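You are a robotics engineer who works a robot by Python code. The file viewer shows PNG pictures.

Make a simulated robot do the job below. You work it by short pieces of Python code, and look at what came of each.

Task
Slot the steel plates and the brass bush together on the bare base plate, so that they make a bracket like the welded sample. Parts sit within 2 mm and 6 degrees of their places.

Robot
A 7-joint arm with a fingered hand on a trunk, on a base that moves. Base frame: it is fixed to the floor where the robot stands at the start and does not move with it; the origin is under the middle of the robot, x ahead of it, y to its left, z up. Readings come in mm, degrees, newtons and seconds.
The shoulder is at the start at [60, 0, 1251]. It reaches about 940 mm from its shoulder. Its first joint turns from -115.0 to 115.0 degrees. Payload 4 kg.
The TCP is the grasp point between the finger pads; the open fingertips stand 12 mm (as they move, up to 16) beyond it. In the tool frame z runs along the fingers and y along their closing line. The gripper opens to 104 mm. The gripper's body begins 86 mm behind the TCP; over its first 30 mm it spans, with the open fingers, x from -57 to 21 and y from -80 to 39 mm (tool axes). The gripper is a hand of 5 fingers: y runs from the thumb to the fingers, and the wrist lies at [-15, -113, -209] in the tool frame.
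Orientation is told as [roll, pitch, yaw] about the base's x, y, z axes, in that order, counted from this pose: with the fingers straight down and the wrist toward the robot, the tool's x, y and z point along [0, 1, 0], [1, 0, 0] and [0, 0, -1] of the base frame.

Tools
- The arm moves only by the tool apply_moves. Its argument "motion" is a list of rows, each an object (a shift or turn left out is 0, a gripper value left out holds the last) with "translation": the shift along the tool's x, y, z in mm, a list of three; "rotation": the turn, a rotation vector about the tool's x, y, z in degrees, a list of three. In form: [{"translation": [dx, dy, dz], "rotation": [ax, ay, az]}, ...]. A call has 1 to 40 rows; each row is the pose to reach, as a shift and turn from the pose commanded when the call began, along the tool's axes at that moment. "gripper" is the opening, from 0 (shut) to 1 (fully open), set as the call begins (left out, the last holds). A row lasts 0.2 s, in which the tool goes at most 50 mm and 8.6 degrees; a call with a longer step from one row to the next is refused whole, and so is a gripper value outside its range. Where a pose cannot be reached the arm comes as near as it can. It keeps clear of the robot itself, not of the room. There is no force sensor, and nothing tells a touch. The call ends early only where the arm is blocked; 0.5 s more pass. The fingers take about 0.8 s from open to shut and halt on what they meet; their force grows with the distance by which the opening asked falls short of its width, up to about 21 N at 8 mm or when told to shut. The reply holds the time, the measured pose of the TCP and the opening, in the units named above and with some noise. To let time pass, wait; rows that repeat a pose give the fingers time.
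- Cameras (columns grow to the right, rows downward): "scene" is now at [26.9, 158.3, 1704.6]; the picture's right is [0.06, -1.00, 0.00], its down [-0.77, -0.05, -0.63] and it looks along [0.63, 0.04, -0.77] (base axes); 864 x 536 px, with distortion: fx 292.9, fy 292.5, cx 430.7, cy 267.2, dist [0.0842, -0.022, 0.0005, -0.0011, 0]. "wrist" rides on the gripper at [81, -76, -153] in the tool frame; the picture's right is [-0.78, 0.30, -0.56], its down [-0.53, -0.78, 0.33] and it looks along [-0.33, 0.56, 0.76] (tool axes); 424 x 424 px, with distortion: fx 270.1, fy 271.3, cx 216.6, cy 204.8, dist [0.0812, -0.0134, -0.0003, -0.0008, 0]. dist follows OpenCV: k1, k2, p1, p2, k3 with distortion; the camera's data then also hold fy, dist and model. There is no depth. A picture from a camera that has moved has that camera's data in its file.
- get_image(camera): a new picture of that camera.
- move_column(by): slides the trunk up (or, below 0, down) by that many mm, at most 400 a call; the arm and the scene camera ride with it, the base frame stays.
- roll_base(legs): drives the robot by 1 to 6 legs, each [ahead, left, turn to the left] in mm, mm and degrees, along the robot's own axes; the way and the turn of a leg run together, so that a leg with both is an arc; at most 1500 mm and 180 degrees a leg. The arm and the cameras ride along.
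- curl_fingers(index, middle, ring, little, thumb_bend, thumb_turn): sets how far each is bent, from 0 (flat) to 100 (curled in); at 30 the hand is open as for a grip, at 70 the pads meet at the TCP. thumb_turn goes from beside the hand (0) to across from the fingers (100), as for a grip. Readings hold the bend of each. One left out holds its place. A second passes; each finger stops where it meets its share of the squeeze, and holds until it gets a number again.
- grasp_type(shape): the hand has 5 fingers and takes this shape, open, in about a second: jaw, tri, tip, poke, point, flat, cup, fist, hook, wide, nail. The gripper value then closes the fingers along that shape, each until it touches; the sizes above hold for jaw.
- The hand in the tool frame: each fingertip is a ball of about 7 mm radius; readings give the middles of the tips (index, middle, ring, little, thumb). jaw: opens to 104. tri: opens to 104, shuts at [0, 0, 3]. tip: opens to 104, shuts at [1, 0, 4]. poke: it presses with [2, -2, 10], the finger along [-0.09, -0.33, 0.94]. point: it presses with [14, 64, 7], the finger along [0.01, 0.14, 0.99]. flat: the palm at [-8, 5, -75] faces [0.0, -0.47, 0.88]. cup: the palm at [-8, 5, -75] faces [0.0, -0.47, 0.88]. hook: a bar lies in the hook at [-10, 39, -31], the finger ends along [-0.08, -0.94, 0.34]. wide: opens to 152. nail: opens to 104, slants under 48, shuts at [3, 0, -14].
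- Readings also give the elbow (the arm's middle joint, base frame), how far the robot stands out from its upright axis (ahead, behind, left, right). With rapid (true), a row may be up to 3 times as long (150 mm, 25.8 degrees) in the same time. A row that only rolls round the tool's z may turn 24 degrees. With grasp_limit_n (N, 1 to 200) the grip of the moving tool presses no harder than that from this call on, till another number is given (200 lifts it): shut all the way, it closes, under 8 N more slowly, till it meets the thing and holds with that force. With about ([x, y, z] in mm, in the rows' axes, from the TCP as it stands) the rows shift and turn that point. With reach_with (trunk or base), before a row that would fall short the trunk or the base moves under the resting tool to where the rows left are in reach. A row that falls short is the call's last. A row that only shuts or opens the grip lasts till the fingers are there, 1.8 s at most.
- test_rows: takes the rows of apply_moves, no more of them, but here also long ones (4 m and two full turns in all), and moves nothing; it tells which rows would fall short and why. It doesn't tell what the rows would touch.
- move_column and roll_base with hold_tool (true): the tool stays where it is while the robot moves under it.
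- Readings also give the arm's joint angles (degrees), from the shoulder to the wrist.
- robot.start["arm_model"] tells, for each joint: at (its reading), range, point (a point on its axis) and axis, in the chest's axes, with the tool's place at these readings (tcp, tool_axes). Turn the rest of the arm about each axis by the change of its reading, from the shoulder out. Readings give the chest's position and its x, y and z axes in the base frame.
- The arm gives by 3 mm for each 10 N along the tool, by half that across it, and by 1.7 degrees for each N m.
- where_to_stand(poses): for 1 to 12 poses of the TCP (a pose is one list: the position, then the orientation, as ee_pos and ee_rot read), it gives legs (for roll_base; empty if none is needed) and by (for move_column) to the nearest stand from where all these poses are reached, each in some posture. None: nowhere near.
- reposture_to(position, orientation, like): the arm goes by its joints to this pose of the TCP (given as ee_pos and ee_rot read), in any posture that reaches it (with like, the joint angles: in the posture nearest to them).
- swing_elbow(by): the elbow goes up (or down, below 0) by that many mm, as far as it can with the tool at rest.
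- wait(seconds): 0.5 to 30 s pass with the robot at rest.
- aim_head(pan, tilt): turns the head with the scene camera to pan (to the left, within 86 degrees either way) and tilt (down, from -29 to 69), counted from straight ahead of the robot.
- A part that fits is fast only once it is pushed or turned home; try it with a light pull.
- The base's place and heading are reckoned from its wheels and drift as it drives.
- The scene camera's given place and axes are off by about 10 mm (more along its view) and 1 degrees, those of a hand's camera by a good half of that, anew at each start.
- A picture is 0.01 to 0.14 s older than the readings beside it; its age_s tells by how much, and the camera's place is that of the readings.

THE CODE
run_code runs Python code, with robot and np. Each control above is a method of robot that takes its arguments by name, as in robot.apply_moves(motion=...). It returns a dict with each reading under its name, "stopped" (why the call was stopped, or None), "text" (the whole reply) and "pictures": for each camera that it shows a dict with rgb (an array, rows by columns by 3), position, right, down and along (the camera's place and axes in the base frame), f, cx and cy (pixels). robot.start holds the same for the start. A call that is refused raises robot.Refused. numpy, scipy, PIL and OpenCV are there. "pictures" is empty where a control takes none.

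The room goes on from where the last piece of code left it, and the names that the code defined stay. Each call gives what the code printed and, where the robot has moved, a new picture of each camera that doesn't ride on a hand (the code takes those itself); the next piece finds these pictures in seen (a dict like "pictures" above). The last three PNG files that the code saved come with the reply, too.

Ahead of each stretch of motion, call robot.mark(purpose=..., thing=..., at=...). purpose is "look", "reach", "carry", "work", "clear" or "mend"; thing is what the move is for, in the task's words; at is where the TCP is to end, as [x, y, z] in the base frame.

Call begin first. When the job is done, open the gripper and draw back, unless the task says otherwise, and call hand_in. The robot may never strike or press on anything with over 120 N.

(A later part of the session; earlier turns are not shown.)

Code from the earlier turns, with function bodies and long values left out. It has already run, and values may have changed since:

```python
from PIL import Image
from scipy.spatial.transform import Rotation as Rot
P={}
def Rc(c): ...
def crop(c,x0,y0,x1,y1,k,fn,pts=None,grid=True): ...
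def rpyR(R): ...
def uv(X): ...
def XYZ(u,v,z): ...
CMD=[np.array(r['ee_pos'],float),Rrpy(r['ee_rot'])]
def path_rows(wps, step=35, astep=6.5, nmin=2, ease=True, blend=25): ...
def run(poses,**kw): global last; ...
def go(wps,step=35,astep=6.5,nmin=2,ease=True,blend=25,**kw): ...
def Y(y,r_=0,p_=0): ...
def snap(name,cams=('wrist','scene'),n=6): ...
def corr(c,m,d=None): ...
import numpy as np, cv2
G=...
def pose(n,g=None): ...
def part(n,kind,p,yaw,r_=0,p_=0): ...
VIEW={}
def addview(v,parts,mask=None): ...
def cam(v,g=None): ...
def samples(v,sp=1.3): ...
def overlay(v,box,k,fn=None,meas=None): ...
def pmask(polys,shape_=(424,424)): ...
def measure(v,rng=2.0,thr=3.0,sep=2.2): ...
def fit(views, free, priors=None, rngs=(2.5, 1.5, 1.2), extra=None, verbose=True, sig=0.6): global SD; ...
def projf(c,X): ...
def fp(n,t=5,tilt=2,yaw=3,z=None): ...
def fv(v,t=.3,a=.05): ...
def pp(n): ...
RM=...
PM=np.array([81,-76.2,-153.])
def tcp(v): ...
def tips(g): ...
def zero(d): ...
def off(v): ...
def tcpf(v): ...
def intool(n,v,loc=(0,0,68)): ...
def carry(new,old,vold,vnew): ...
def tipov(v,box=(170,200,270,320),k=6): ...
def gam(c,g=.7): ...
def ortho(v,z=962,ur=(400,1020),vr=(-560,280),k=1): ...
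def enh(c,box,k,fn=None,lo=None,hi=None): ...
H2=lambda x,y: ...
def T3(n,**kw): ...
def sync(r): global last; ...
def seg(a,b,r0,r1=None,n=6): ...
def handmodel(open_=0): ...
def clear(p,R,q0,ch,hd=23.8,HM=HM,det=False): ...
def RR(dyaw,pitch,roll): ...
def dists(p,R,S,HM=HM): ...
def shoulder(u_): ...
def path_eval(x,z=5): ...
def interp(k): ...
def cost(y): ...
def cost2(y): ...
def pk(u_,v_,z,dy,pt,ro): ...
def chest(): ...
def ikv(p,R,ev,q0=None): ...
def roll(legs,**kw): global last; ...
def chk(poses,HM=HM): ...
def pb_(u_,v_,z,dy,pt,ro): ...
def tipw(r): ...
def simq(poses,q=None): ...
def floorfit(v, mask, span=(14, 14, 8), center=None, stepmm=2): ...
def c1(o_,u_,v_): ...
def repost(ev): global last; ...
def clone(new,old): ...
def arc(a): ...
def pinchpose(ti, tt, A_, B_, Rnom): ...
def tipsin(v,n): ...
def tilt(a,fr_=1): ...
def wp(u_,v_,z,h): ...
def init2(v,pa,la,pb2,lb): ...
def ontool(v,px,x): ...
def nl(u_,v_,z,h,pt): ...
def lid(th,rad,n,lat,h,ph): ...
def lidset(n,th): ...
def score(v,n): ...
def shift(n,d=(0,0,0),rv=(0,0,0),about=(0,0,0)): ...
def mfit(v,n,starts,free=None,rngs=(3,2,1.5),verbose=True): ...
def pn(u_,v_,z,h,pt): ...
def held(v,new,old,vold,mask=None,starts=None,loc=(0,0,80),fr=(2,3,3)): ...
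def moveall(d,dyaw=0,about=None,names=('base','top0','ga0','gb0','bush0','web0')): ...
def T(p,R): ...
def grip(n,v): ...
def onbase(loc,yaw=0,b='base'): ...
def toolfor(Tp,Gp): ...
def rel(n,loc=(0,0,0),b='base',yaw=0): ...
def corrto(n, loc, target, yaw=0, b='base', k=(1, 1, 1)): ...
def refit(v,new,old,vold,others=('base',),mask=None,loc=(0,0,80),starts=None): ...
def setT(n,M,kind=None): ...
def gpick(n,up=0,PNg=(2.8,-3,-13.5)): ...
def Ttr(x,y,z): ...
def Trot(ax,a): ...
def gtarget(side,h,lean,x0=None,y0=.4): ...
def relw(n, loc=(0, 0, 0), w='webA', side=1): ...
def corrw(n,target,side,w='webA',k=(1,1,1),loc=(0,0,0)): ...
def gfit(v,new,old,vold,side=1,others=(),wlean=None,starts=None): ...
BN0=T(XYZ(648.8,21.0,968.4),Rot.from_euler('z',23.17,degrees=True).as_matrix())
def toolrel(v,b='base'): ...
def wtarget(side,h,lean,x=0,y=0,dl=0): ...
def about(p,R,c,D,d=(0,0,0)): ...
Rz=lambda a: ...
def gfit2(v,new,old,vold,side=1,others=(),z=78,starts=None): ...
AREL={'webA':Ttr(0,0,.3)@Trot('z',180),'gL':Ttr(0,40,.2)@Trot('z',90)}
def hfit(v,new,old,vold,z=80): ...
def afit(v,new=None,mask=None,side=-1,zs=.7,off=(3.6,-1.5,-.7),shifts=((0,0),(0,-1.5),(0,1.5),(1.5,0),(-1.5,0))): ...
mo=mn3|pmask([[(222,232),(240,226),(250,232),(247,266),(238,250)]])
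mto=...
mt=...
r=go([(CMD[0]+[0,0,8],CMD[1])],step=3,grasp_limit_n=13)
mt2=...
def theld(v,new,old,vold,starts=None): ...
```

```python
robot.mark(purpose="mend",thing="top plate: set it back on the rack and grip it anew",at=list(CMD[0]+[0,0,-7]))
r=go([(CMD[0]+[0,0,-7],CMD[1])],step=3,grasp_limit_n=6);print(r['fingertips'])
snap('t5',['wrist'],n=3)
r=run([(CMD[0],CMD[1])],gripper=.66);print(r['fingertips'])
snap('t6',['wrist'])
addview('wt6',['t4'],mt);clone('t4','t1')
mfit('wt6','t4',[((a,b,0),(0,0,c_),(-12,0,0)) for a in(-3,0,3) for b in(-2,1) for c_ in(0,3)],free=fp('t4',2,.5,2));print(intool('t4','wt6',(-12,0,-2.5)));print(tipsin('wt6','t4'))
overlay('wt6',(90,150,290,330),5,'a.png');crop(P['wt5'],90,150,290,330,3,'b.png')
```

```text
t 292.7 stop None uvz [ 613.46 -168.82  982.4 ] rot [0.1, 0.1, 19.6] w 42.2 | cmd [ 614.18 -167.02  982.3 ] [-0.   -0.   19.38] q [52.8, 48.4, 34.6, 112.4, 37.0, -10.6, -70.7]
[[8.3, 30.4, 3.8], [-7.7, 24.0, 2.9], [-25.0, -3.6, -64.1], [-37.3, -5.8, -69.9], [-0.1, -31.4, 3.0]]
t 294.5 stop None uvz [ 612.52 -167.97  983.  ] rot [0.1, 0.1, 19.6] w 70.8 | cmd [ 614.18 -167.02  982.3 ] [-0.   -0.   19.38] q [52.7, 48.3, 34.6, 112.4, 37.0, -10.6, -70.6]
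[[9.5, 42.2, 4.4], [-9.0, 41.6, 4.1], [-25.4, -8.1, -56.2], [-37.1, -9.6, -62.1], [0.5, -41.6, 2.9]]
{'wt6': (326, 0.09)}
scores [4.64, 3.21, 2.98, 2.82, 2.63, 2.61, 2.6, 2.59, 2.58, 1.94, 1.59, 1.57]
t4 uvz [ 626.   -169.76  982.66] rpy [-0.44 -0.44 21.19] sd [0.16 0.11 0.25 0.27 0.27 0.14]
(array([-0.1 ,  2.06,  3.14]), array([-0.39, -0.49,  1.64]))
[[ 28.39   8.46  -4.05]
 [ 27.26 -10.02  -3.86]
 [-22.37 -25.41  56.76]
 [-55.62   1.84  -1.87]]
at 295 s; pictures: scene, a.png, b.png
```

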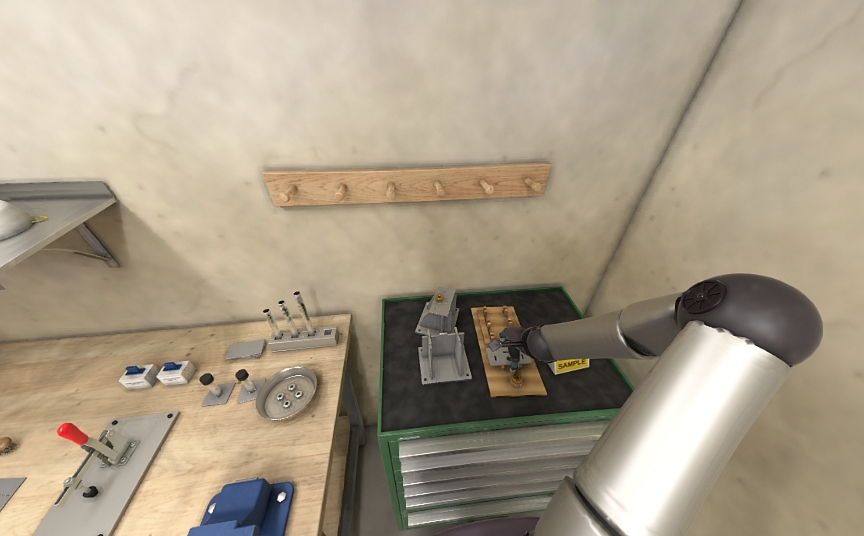

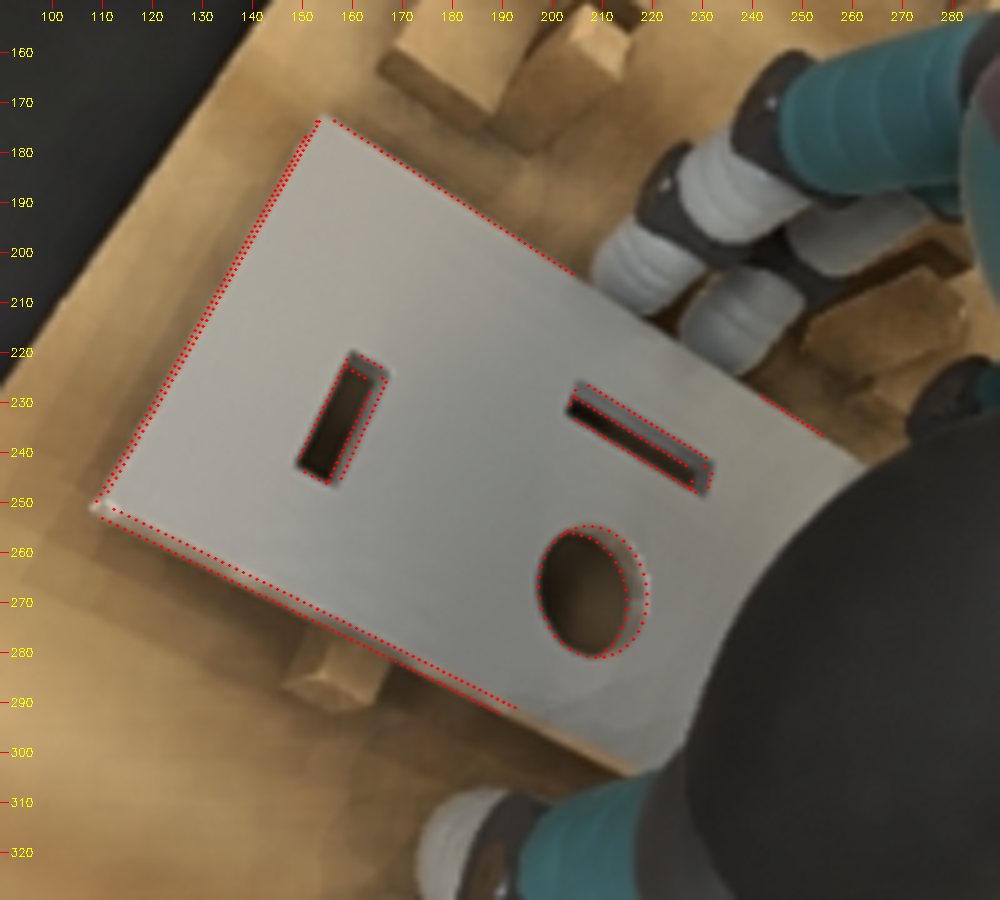

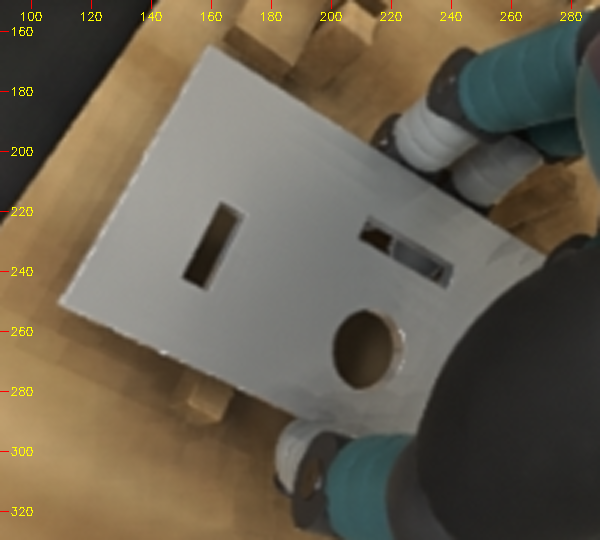

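```python
d=intool('t4','wt6',(-12,0,-2.5))[0]-np.array([-.3,-1.9,3.9]);print(d)
r=go([(CMD[0]+CMD[1]@d,Y(19.38+1.6,0,-1.3))],step=3,nmin=2);print(rpyR(CMD[1]))
snap('t7',['wrist'],n=4)
addview('wt7',['t5'],mt);clone('t5','t4');mfit('wt7','t5',[((a,b,0),) for a in(-1.5,1.5) for b in(-1.5,1.5)],free=fp('t5',2,.5,1));print(intool('t5','wt7',(-12,0,-2.5)));print(tipsin('wt7','t5')[[0,1,3]])
```

```text
[ 0.2   3.96 -0.76]
t 296.2 stop None uvz [ 616.   -168.51  981.8 ] rot [0.0, -1.3, 20.8] w 70.8 | cmd [ 618.14 -167.1   983.06] [-0.   -1.3  20.98] q [55.2, 50.0, 37.2, 112.4, 34.1, -11.8, -70.9]
[-0.   -1.3  20.98]
{'wt7': (337, 0.1)}
scores [4.71, 4.2, 3.99, 2.42]
t5 uvz [ 626.13 -168.21  983.35] rpy [-0.31 -0.43 21.19] sd [0.17 0.11 0.26 0.26 0.27 0.14]
(array([-0.06, -1.04,  3.09]), array([-0.25,  0.9 ,  0.44]))
[[ 31.33   9.23  -3.09]
 [ 30.58  -9.27  -2.88]
 [-52.55   0.87  -2.94]]
at 296 s; pictures: scene
```

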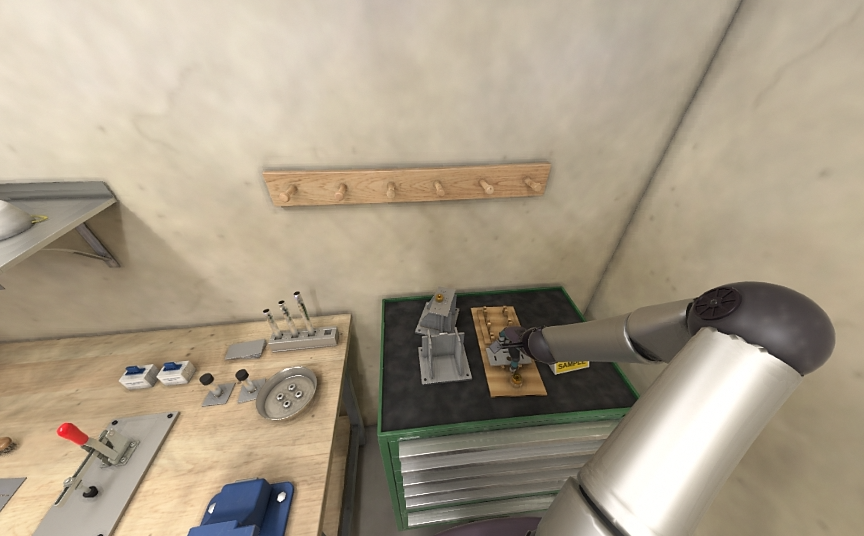

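```python
r=go([(CMD[0]+CMD[1]@[0,.7,-1.1],CMD[1])],step=3,nmin=1)
r=run([(CMD[0],CMD[1])],gripper=0,grasp_limit_n=7);print(r['fingertips'])
snap('t8',['wrist'],n=4)
addview('wt8',['t6'],mt2);clone('t6','t5');mfit('wt8','t6',[((a,b,0),) for a in(-1.5,1.5) for b in(-1.5,1.5)],free=fp('t6',2,2,1));print(intool('t6','wt8',(-12,0,-2.5)));print(tipsin('wt8','t6')[[0,1,3]])
robot.mark(purpose="carry",thing="top plate (steel plate): lift it off the rack",at=list(CMD[0]+[0,0,8]))
r=go([(CMD[0]+[0,0,8],CMD[1])],step=3);print(r['fingertips'])
snap('t9',['wrist']);theld('wt9','t7','t6','wt8')
last=robot.wait(seconds=2);print(last['fingertips'],last['gripper_width'])
snap('t10',['wrist']);theld('wt10','t8','t7','wt9')
overlay('wt10',(90,150,290,330),5,'a.png')
```

```text
t 297.1 stop None uvz [ 616.84 -168.33  984.3 ] rot [0.1, -1.3, 20.8] w 70.8 | cmd [ 618.82 -167.13  984.18] [-0.   -1.3  20.98] q [54.9, 49.7, 37.0, 112.2, 34.3, -11.5, -70.8]
t 298.7 stop None uvz [ 616.65 -168.02  984.1 ] rot [0.0, -1.3, 20.8] w 53.3 | cmd [ 618.82 -167.13  984.18] [-0.   -1.3  20.98] q [54.8, 49.7, 36.9, 112.3, 34.3, -11.5, -70.8]
[[8.0, 31.8, 3.4], [-8.4, 31.4, 4.8], [-24.5, -7.2, -61.0], [-35.4, -6.7, -66.6], [0.3, -36.2, 3.0]]
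{'wt8': (302, 0.22)}
scores [4.22, 4.2, 3.98, 3.87]
t6 uvz [ 625.63 -167.6   983.8 ] rpy [ 0.78 -1.1  22.3 ] sd [0.25 0.15 0.36 0.37 0.46 0.19]
(array([ 0.49, -3.71,  2.11]), array([0.96, 0.12, 1.56]))
[[ 23.71   6.52  -3.82]
 [ 22.86  -9.88  -4.95]
 [-44.48   0.68  -3.47]]
t 300.1 stop None uvz [ 616.91 -167.92  991.6 ] rot [0.0, -1.3, 20.8] w 52.4 | cmd [ 618.82 -167.13  992.18] [-0.   -1.3  20.98] q [54.7, 48.1, 36.6, 112.7, 35.0, -10.5, -70.5]
[[9.2, 32.6, 4.2], [-8.4, 31.4, 4.8], [-24.8, -3.7, -65.4], [-36.9, -6.0, -69.7], [-0.3, -37.3, 3.1]]
{'wt9': (311, 0.1)}
scores [4.63, 4.63, 4.62, 4.62, 4.62, 4.62, 4.62, 4.1, 4.09, 4.08, 4.07, 4.04]
t7 uvz [ 625.53 -168.84  988.67] rpy [-0.09 -0.21 20.79] sd [0.18 0.12 0.28 0.32 0.33 0.16]
in tool (array([-0.05, -2.86,  4.34]), array([-0.06,  1.12,  0.09]))
[[ 23.46   9.19  -1.66]
 [ 22.25  -8.4   -2.3 ]
 [-46.46  -0.2   -1.93]]
[[9.2, 32.6, 4.2], [-8.4, 31.4, 4.8], [-24.8, -3.7, -65.4], [-36.9, -6.0, -69.7], [-0.3, -37.3, 3.1]] 52.4
{'wt10': (310, 0.09)}
scores [4.6, 4.6, 4.6, 4.6, 4.6, 4.6, 4.6, 4.6, 4.6, 4.6, 4.6, 4.09]
t8 uvz [ 625.54 -168.97  989.08] rpy [ 0.02 -0.21 20.83] sd [0.18 0.12 0.28 0.32 0.33 0.16]
in tool (array([-0.03, -2.84,  4.38]), array([0.07, 1.13, 0.14]))
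[[ 23.45   9.14  -1.63]
 [ 22.22  -8.46  -2.24]
 [-46.48  -0.19  -1.9 ]]
at 302 s; pictures: scene, a.png
```

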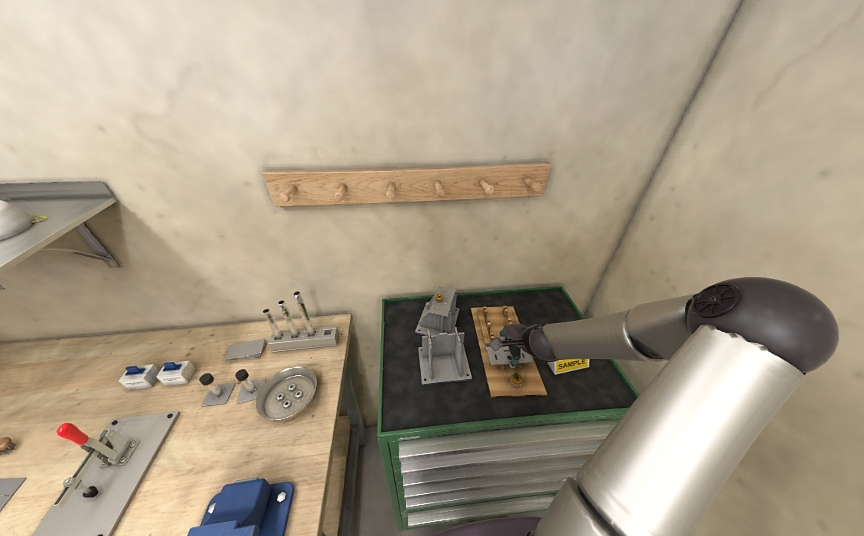

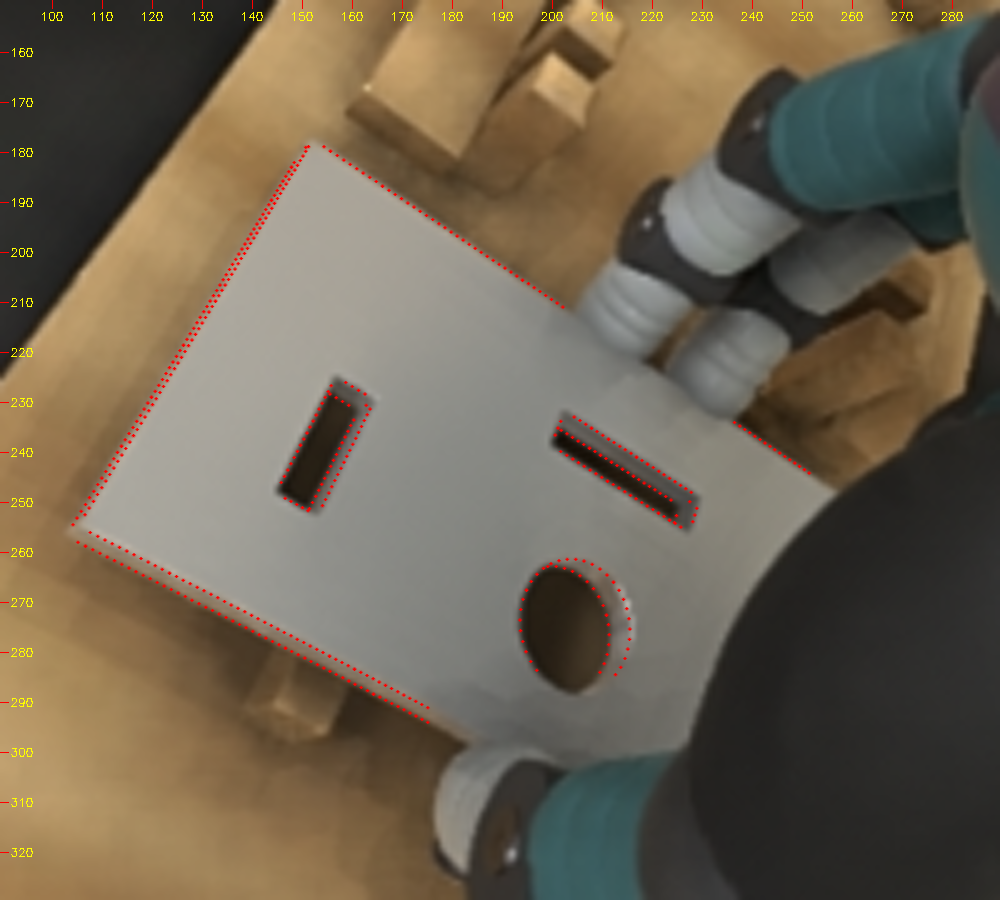

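```python
Gt=grip('t8','wt10');OFF=XYZ(2.6,-.3,.3)
def ttarget(h,x=0,y=0): return BN0@Ttr(x,y,95+h)
gh=toolfor(ttarget(14),Gt);gh=(gh[0]+OFF,gh[1]);print(uv(gh[0]),rpyR(gh[1]))
p0=CMD[0].copy()
W=[(p0+XYZ(3,8,70),CMD[1]),(XYZ(630,-115,1098),CMD[1]),(gh[0]+XYZ(0,-15,18),gh[1]),gh]
ps=path_rows(W,step=22,blend=16);print(len(ps),simq(ps)[0]);print([ (uv((T(p,R)@Gt@[0,60,-5,1])[:3])).round(0).tolist() for p,R in ps])
robot.mark(purpose="carry",thing="top plate (steel plate) onto the three top tabs",at=list(gh[0]-[0,0,14]))
r=run(ps);print(r['fingertips'])
snap('t11',['wrist','scene']);theld('wt11','t9','t8','wt10')
setT('base',BN0)
for n,M in AREL.items(): setT(n,BN0@M)
VIEW['wt11']['parts']=['t9','base']+list(AREL)
overlay('wt11',(0,150,290,424),3.6,'a.png')
```

```text
[ 642.15   20.78 1079.63] [-0.06 -1.13 23.03]
16 [-10.4  27.1  -7.9 114.4  46.1   0.9 -41.3]
[[631.0, -107.0, 988.0], [631.0, -106.0, 997.0], [632.0, -105.0, 1012.0], [633.0, -102.0, 1032.0], [634.0, -97.0, 1053.0], [637.0, -83.0, 1069.0], [640.0, -66.0, 1082.0], [642.0, -47.0, 1091.0], [644.0, -25.0, 1091.0], [646.0, -3.0, 1091.0], [648.0, 18.0, 1091.0], [650.0, 40.0, 1091.0], [651.0, 60.0, 1089.0], [652.0, 73.0, 1082.0], [652.0, 79.0, 1075.0], [652.0, 81.0, 1073.0]]
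t 306.5 stop None uvz [ 638.93   19.66 1079.3 ] rot [0.0, -1.1, 23.1] w 52.5 | cmd [ 642.15   20.78 1079.63] [-0.06 -1.13 23.03] q [-8.5, 26.5, -6.2, 115.2, 43.0, 0.4, -38.9]
[[9.2, 32.6, 4.2], [-8.4, 31.4, 4.8], [-24.8, -3.7, -65.4], [-36.9, -6.0, -69.7], [-0.3, -37.3, 3.1]]
{'wt11': (285, 0.14)}
scores [3.88, 3.88, 3.88, 3.87, 3.87, 3.87, 3.87, 3.87, 3.87, 3.87, 3.87, 3.59]
t9 uvz [ 647.27   19.96 1079.2 ] rpy [-0.07 -0.1  23.07] sd [0.23 0.14 0.34 0.37 0.4  0.2 ]
in tool (array([-0.05, -2.86,  4.73]), array([0.12, 0.92, 0.05]))
[[ 23.46   9.22  -1.42]
 [ 22.25  -8.38  -2.  ]
 [-46.46  -0.21  -1.42]]
at 307 s; pictures: scene, a.png
```

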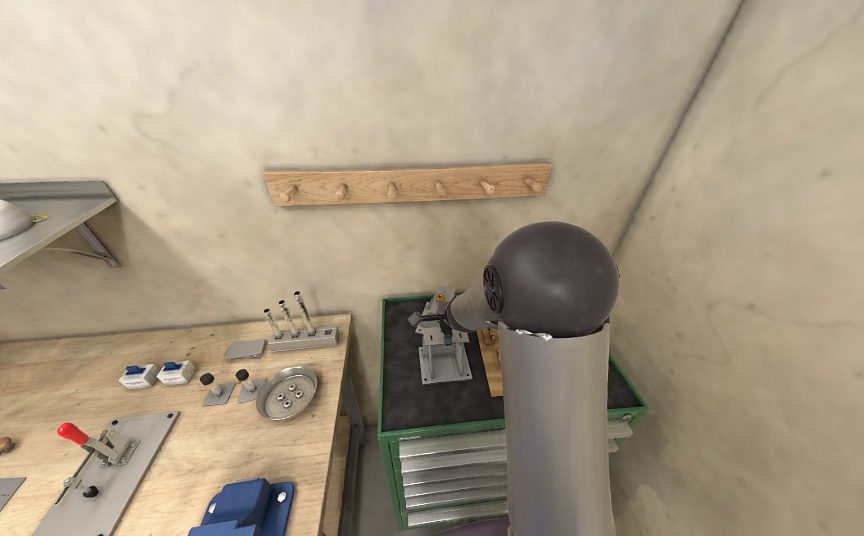

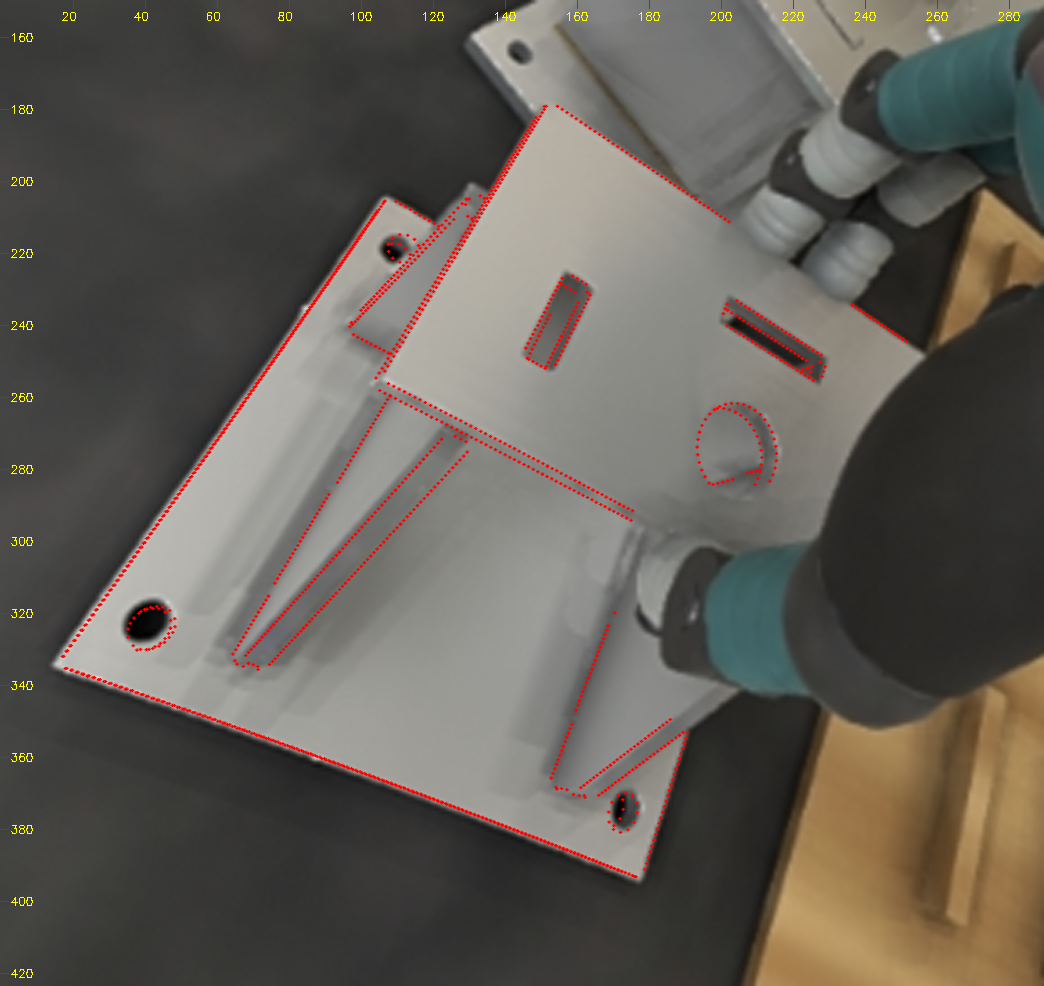

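```python
TABS={'webA':(np.array([0,0,96.]),np.array([0,0.])),'gL':(np.array([0,19,96.]),np.array([-19,40.])),'gR':(np.array([0,19,96.]),np.array([-19,-40.]))}
def tabrep(n):
    Mi=np.linalg.inv(T(*pose(n)))
    for k,(l,s) in TABS.items():
        q=(Mi@T(*pose(k))@np.r_[l,1])[:3];print(k,'tab in slot frame',(q-np.r_[s,-5]).round(2))
    print('top in base',rel(n))
afit('wt11','t9',mask=mt2,off=(2.8,-.3,-.3));tabrep('t9')
a=overlay('wt11',(85,175,245,345),6.2,'a.png');enh(P['wt11'],(85,175,245,345),6.2,'b.png',lo=60,hi=210)
```

```text
[(4.71, [648.2, 21.7, 969.7]), (4.71, [648.2, 21.7, 969.7]), (4.71, [648.2, 21.7, 969.7]), (4.37, [648.2, 20.5, 969.5]), (3.5, [646.9, 21.7, 969.8])]
{'wt11': (1102, 0.12)}
base uvz [648.2   21.73 969.75] rpy [ 0.    0.   23.16] sd [0.03 0.04 0.21 0.   0.   0.03]
webA (array([0.28, 0.06, 0.33]), array([-0.14,  0.72, -0.08]))
gL (array([ 0.05, 39.94,  0.23]), array([-0.47,  0.24, -0.15]))
gR (array([  0.17, -40.03,   0.24]), array([-0.34,  0.65,  0.76]))
cmd-true [ 3.5   1.41 -0.48]
webA tab in slot frame [ 2.4   2.05 -8.16]
gL tab in slot frame [ 1.32  2.51 -8.12]
gR tab in slot frame [ 2.21  2.05 -8.05]
top in base (array([ -0.93,  -1.75, 109.48]), array([-0.05, -0.08, -0.07]))
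at 307 s; pictures: a.png, b.png
```

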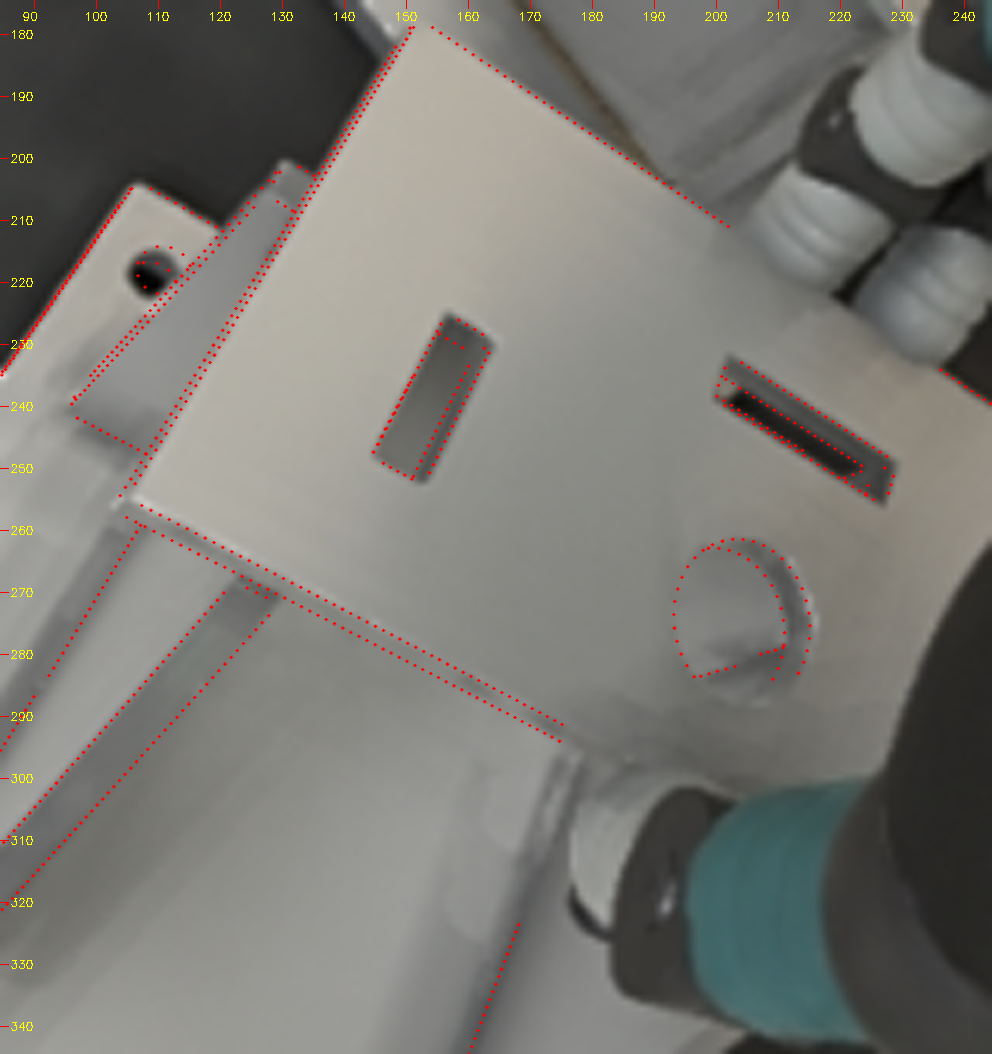

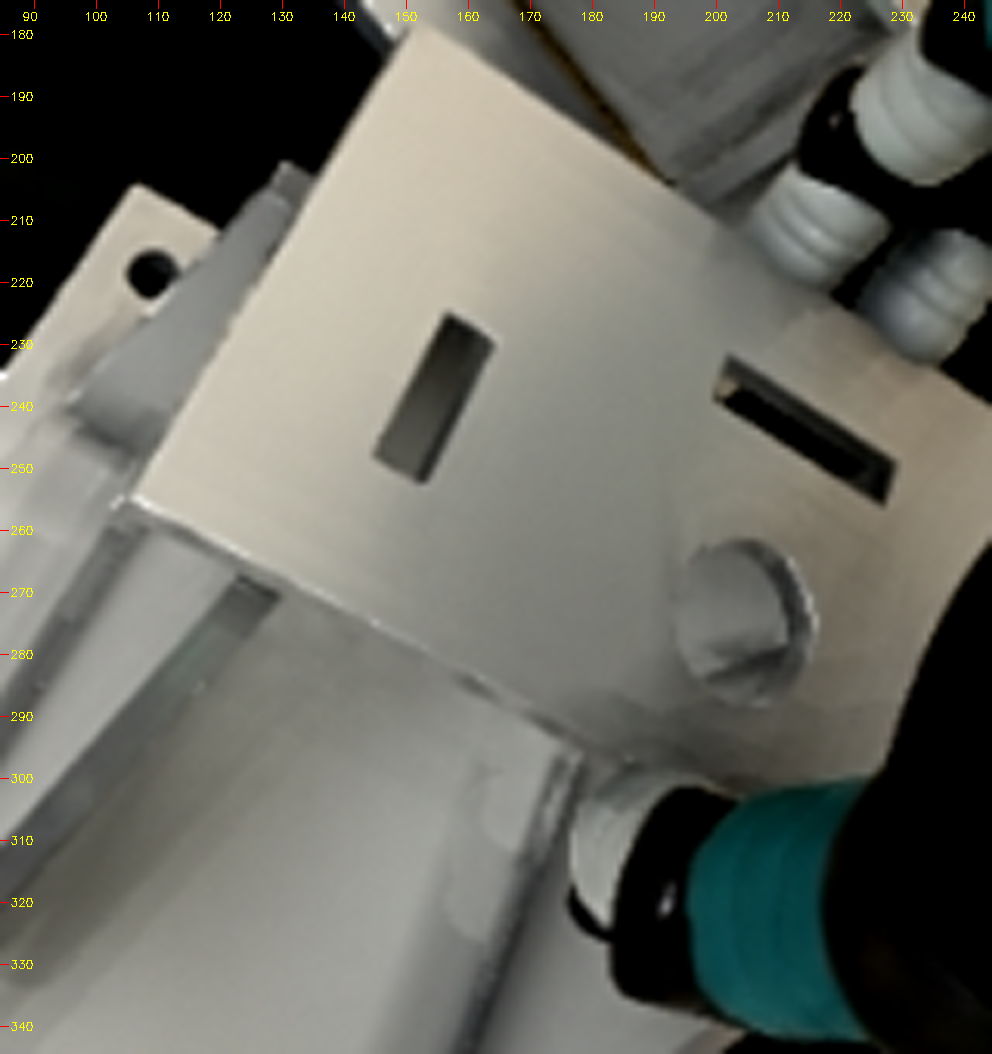

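```python
Rb_=pose('base')[1]
r=go([(CMD[0]+Rb_@[2.2,2.1,-3.5],CMD[1]),(CMD[0]+Rb_@[2.2,2.1,-6.6],CMD[1])],step=3,blend=1)
snap('t12',['wrist']);theld('wt12','t10','t9','wt11',starts=[((0,0,0),)])
AREL0=dict(AREL)
for n in AREL: AREL[n]=0.5*(AREL0[n]+np.linalg.inv(T(*pose('base')))@T(*pose(n)));u_,_,v_=np.linalg.svd(AREL[n][:3,:3]);AREL[n][:3,:3]=u_@v_
afit('wt12','t10',mask=mt2,off=(3.4,.8,-.5));tabrep('t10')
a=overlay('wt12',(110,190,240,285),7.8);b=enh(P['wt12'],(110,190,240,285),7.8,lo=20,hi=200);Image.fromarray(np.vstack([a,b])).save('a.png')
```

```text
t 307.8 stop None uvz [ 642.09   21.66 1073.6 ] rot [0.0, -1.1, 23.0] w 52.4 | cmd [ 644.36   22.86 1073.03] [-0.06 -1.13 23.03] q [-7.5, 27.7, -4.7, 114.8, 42.9, -0.6, -38.8]
{'wt12': (297, 0.14)}
scores [3.82]
t10 uvz [ 651.31   20.51 1071.35] rpy [ 0.49  0.42 24.14] sd [0.25 0.16 0.37 0.37 0.42 0.2 ]
in tool (array([-0.47, -2.8 ,  4.5 ]), array([0.66, 1.51, 1.22]))
[[ 23.58   8.93  -1.37]
 [ 22.02  -8.65  -1.81]
 [-45.22  -0.02  -2.58]]
[(4.68, [649.1, 20.3, 967.8]), (4.68, [649.1, 20.3, 967.8]), (4.68, [649.1, 20.3, 967.8]), (4.68, [649.1, 20.2, 967.9]), (3.8, [650.2, 20.3, 967.7])]
{'wt12': (1162, 0.12)}
base uvz [649.1   20.26 967.71] rpy [ 0.    0.   23.08] sd [0.03 0.04 0.2  0.   0.   0.03]
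webA (array([-0.01,  0.01,  0.29]), array([-0.19,  0.52,  0.58]))
gL (array([ 0.06, 39.96,  0.21]), array([-0.45,  0.39, -0.09]))
gR (array([  0.21, -40.08,   0.24]), array([-0.3 ,  0.59,  0.77]))
cmd-true [ 2.65  1.28 -1.15]
webA tab in slot frame [-1.32  0.1  -2.32]
gL tab in slot frame [-0.73  0.84 -2.72]
gR tab in slot frame [-1.71  0.28 -1.98]
top in base (array([  2.23,   0.21, 103.59]), array([0.47, 0.38, 1.04]))
at 308 s; pictures: scene, a.png
```

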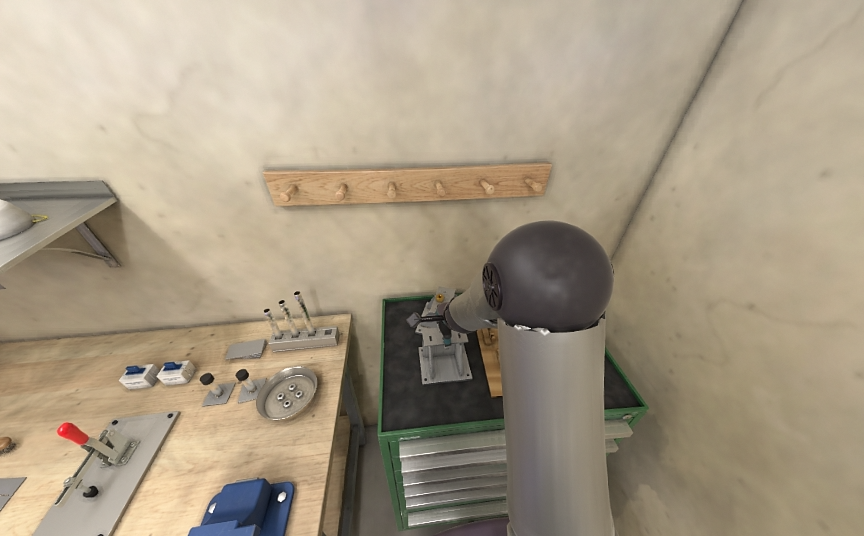

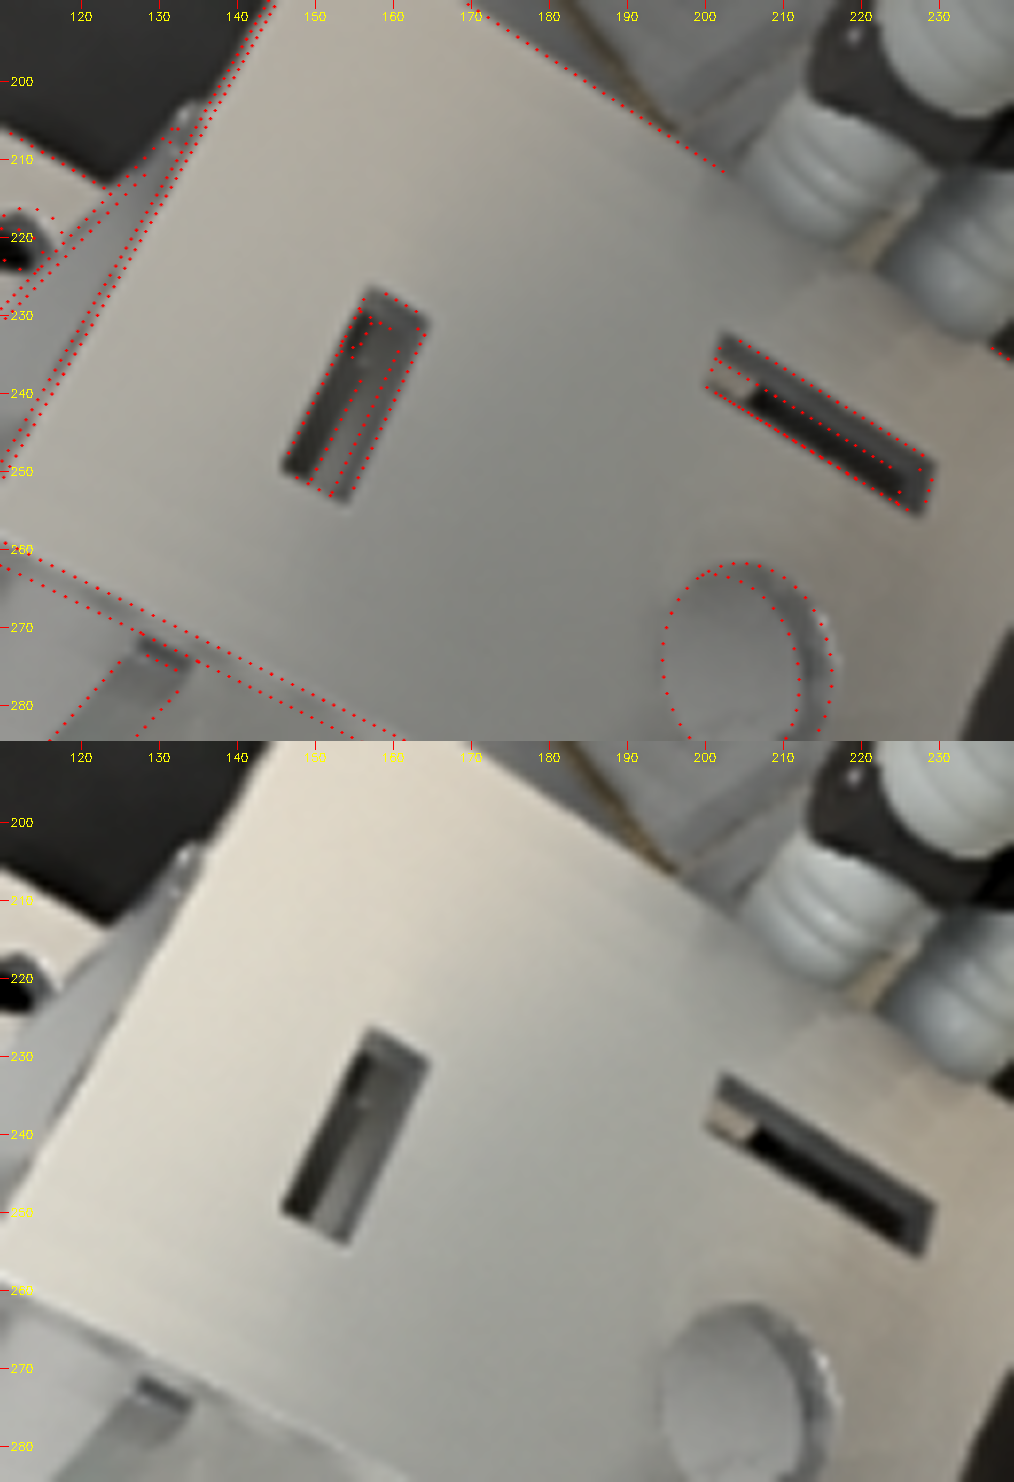

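```python
setT('base',BN0)
for n in AREL: setT(n,BN0@AREL[n])
G['webA.rz']=G['base.rz']-180;G['webA.ry']=-.7
SV=['wf11','wt1','wt11','wt12']
VIEW['wf11']=dict(parts=['base','webA','gL','gR'],mask=mo);VIEW['wt1']=dict(parts=['base','webA','gL','gR'],mask=mto)
Ct={'wt11':grip('t9','wt11'),'wt12':grip('t10','wt12')}
def initview(v,bp):
    # camera shift so that the base seen at bp lands on BN0
    d=BN0[:3,3]-XYZ(*bp);best=None
    from scipy.optimize import least_squares as ls
    p0=tcp(v)[0]
    def f(x):
        for i in range(3): G[v+'_%d'%i]=x[i]
        return tcpf(v)[0]-p0-d
    f(ls(f,np.zeros(3)).x)
initview('wf11',(650.57,19.71,968.22));initview('wt11',(648.2,21.73,969.75));initview('wt12',(649.1,20.26,967.71));initview('wt1',(648.3,20.4,969.3))
def retie():
    for v,n in(('wt11','t9'),('wt12','t10')): setT(n,T(*tcpf(v))@Ct[v])
retie()
fr={}
for v in SV: fr.update(fv(v,1.5,.25))
for n in AREL: fr.update(fp(n,.6,1,1,z=.3))
fr.update(fp('t9',3,1,1));fr.update(fp('t10',3,1,1))
fit(SV,fr,rngs=(3,2.5,2,1.5,1.2))
for n in AREL: print(n,rel(n,yaw=180 if n=='webA' else 90),'tab',rel(n,TABS[n][0])[0])
tabrep('t9');tabrep('t10')
a=overlay('wt12',(100,185,180,285),6);b=overlay('wt11',(100,185,180,285),6);c=overlay('wt1',(0,0,96,160),5)[:600]
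Image.fromarray(np.hstack([a,b,c])).save('a.png')
```

```text
{'wf11': (920, 0.11), 'wt1': (477, 0.12), 'wt11': (1119, 0.12), 'wt12': (1142, 0.13)}
webA (array([0.29, 0.65, 0.35]), array([ 0.16,  0.82, -0.02])) tab [ 1.68  0.38 96.34]
gL (array([ 0.07, 38.16,  0.29]), array([-1.1 ,  0.28, -1.14])) tab [-18.42  40.37  96.37]
gR (array([  0.09, -39.19,   0.35]), array([0.07, 0.3 , 1.22])) tab [-18.41 -39.71  96.45]
webA tab in slot frame [ 2.37  2.44 -8.2 ]
gL tab in slot frame [ 1.22  2.4  -8.23]
gR tab in slot frame [ 1.34  2.32 -8.03]
top in base (array([ -0.7 ,  -2.07, 109.53]), array([ 0.08,  0.01, -0.08]))
webA tab in slot frame [-0.4   0.32 -2.39]
gL tab in slot frame [-0.78  0.66 -2.83]
gR tab in slot frame [-2.19  0.6  -2.02]
top in base (array([  2.12,  -0.  , 103.72]), array([0.53, 0.29, 1.01]))
at 308 s; pictures: a.png
```

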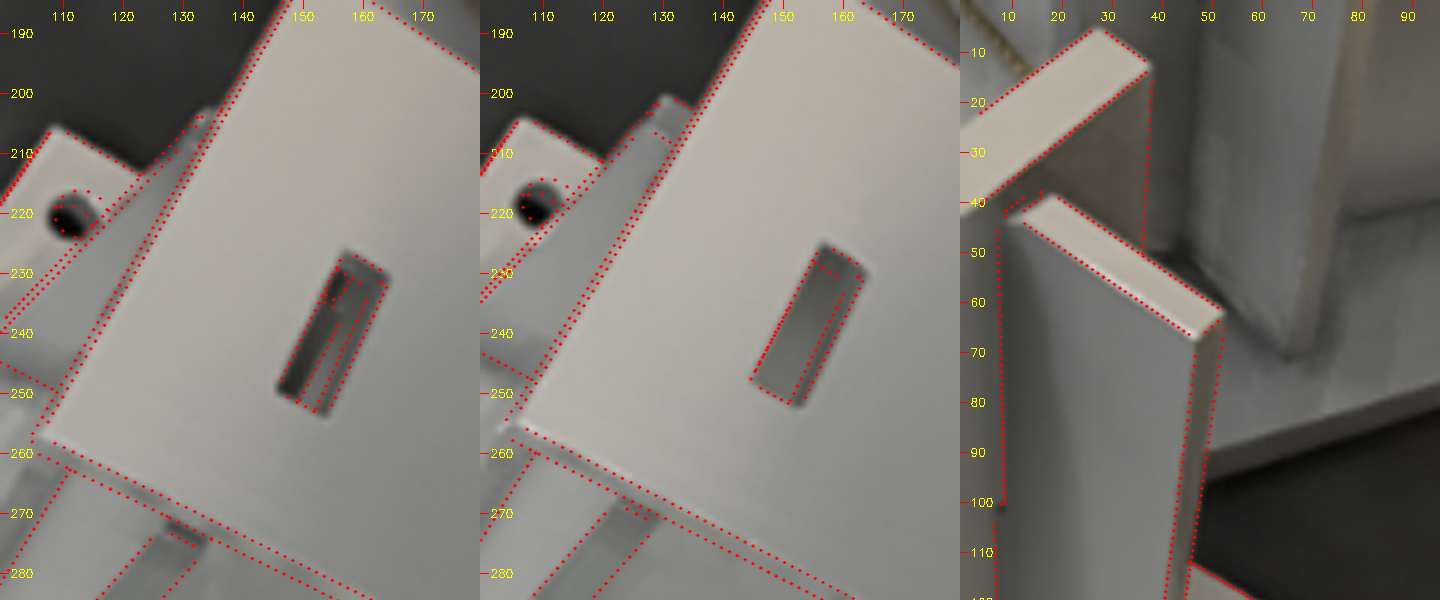

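```python
ASM={n:np.linalg.inv(T(*pose('base')))@T(*pose(n)) for n in AREL}
def tfit(v,new,old,vold,off=(3.0,1.1,-.8),starts=None,mask=None):
    # assembly fixed; the camera pose of this view and the top plate are free
    m=mt2 if mask is None else mask
    addview(v,[new],m)
    for i in range(6): G[v+'_%d'%i]=0.
    d=P[v]['cmd'][0]-XYZ(*off)-tcp(v)[0]
    for i in range(3): G[v+'_%d'%i]=d[i]
    carry(new,old,vold,v);mfit(v,new,starts or [((0,0,dz),(0,0,c_),(-12,0,0)) for dz in(-.7,.7) for c_ in(-1,1)],free=fp(new,2,2,2),verbose=False);C=grip(new,v)
    res=[]
    for s in((0,0),(1.3,0),(-1.3,0),(0,1.3),(0,-1.3)):
        dd=d+XYZ(s[0],s[1],0)
        for i in range(6): G[v+'_%d'%i]=dd[i] if i<3 else 0.
        setT(new,T(*tcpf(v))@C);VIEW[v]['parts']=[new,'base']+list(AREL)
        ex=lambda g:(lambda D:list(D[:3,3]/.15)+list(Rot.from_matrix(D[:3,:3]).as_rotvec(degrees=True)/.2))(np.linalg.inv(C)@np.linalg.inv(tcpg(v,g))@T(*pose(new,g)))
        fit([v],{**fv(v,1.5,.2),**fp(new,3,1,1)},rngs=(2,1.5,1.2),extra=ex,verbose=False)
        res.append((score(v,'base'),{k:G[k] for k in {**fv(v),**fp(new)}}))
    res.sort(key=lambda x:-x[0]);G.update(res[0][1]);print([round(x[0],2) for x in res],'in tool',intool(new,v,(-12,0,-2.5)));tabrep(new);print('cmd-true',uv(P[v]['cmd'][0]-tcpf(v)[0]))
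def tcpg(v,g):
    c=corr(P[v],np.zeros(6),np.array([g[v+'_%d'%i] for i in range(6)]));R=Rc(c)@RM.T;return T(c['position']-R@PM,R)
g=corrto('t10',(0,0,0),(1.5,.4,102.2),k=(.9,.5,.9))
r=go([g],step=2,astep=1)
snap('t13',['wrist']);tfit('wt13','t11','t10','wt12')
a=overlay('wt13',(110,190,240,285),7.8);b=enh(P['wt13'],(110,190,240,285),7.8,lo=20,hi=200);Image.fromarray(np.vstack([a,b])).save('a.png')
```

```text
t 308.7 stop None uvz [ 640.98   22.36 1072.4 ] rot [-0.4, -1.3, 22.0] w 52.2 | cmd [ 643.77   23.38 1071.48] [-0.54 -1.28 22.14] q [-10.0, 27.9, -6.8, 115.1, 43.7, -1.4, -38.1]
[4.7, 4.7, 4.7, 4.7, 4.7] in tool (array([-0.39, -2.77,  4.87]), array([0.72, 1.31, 0.82]))
webA tab in slot frame [ 0.73  0.18 -0.12]
gL tab in slot frame [-0.48  0.12 -0.16]
gR tab in slot frame [-0.25  0.04  0.08]
top in base (array([  0.95,   0.19, 101.46]), array([ 0.11, -0.02, -0.16]))
cmd-true [ 3.36  1.71 -0.8 ]
at 309 s; pictures: scene, a.png
```

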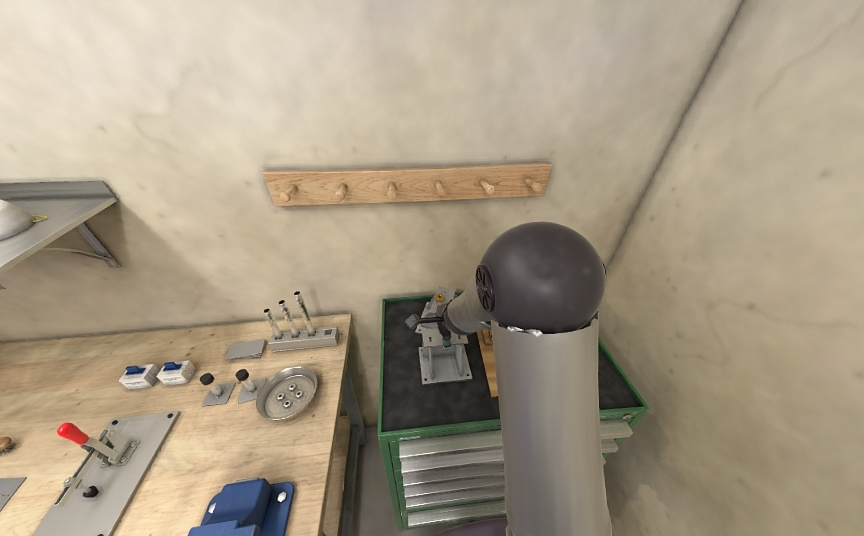

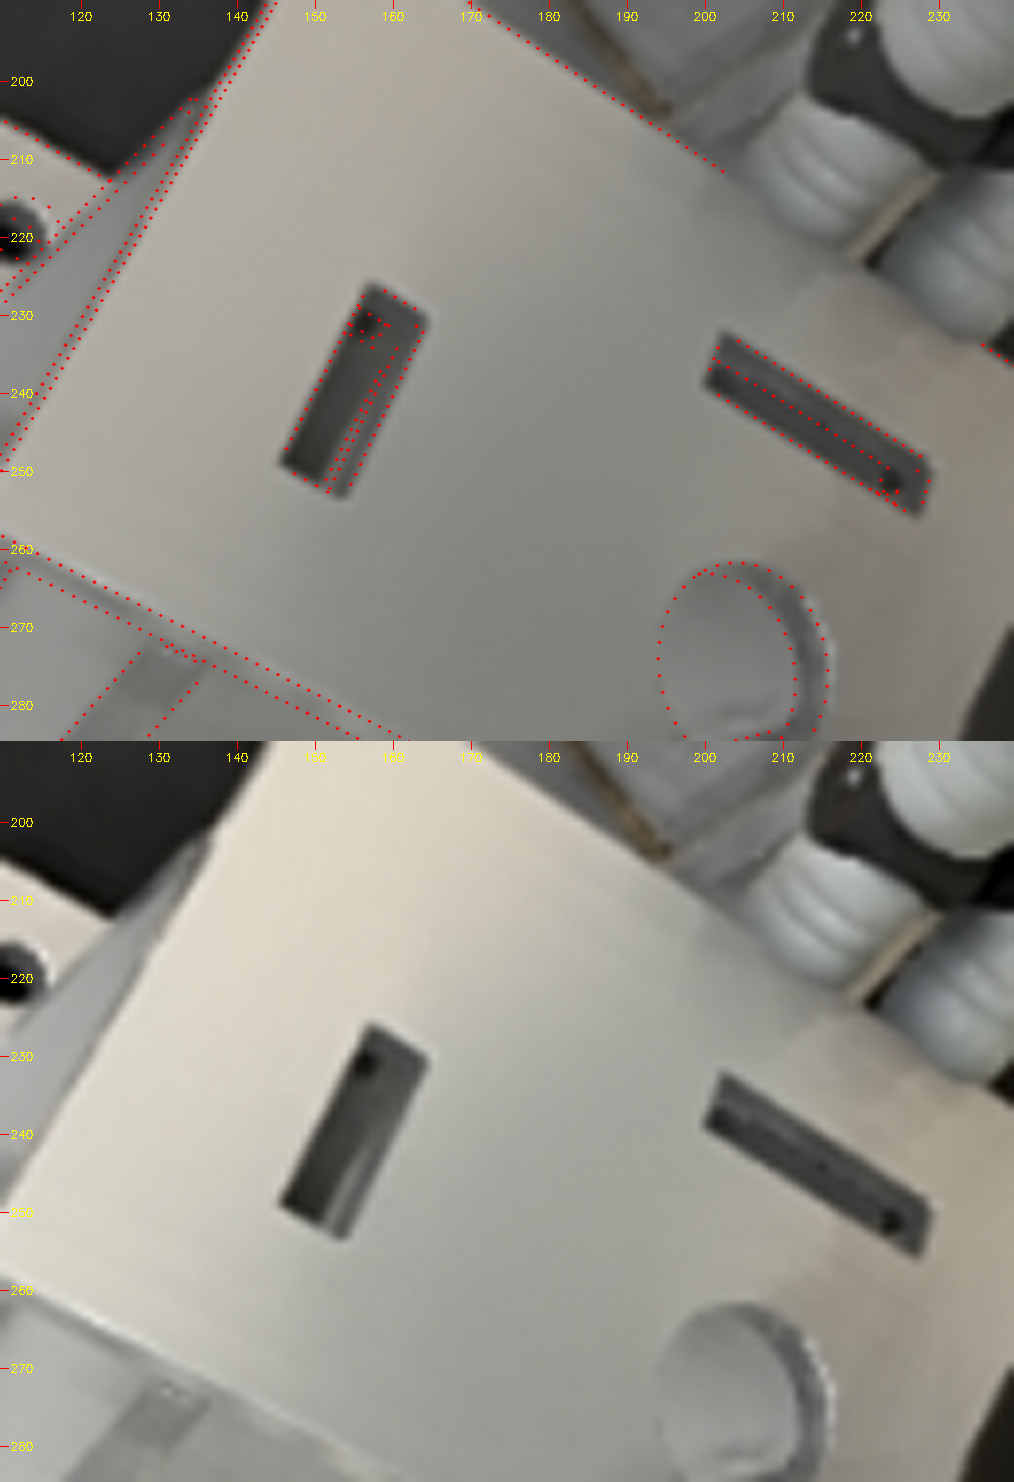

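```python
robot.mark(purpose="work",thing="top plate: slide it down over the tabs",at=list(CMD[0]-[0,0,6]))
r=go([(CMD[0]+Rb_@[.4,.05,-.7],CMD[1]),(CMD[0]+Rb_@[.4,.05,-3.2],CMD[1])],step=1.5,blend=.5)
snap('t14',['wrist']);tfit('wt14','t12','t11','wt13',starts=[((0,0,dz),(a,b,0),(-12,0,0)) for dz in(0,1.5) for a in(-1,1) for b in(-2,0,2)])
a=overlay('wt14',(110,190,240,285),7.8);b=enh(P['wt14'],(110,190,240,285),7.8,lo=20,hi=200);Image.fromarray(np.vstack([a,b])).save('a.png')
```

```text
t 309.6 stop None uvz [ 642.77   21.48 1067.9 ] rot [-0.5, -1.2, 22.0] w 52.6 | cmd [ 644.17   23.43 1068.28] [-0.54 -1.28 22.14] q [-9.5, 28.4, -6.2, 114.8, 43.5, -1.7, -38.1]
[4.7, 4.7, 4.7, 4.7, 4.7] in tool (array([-0.29, -3.03,  4.55]), array([0.56, 1.4 , 0.86]))
webA tab in slot frame [-0.37 -0.26  2.02]
gL tab in slot frame [-1.6  -0.34  2.02]
gR tab in slot frame [-1.32 -0.42  2.05]
top in base (array([ 2.06,  0.64, 99.32]), array([-0.04,  0.16, -0.19]))
cmd-true [ 2.38  1.42 -1.58]
at 310 s; pictures: scene, a.png
```

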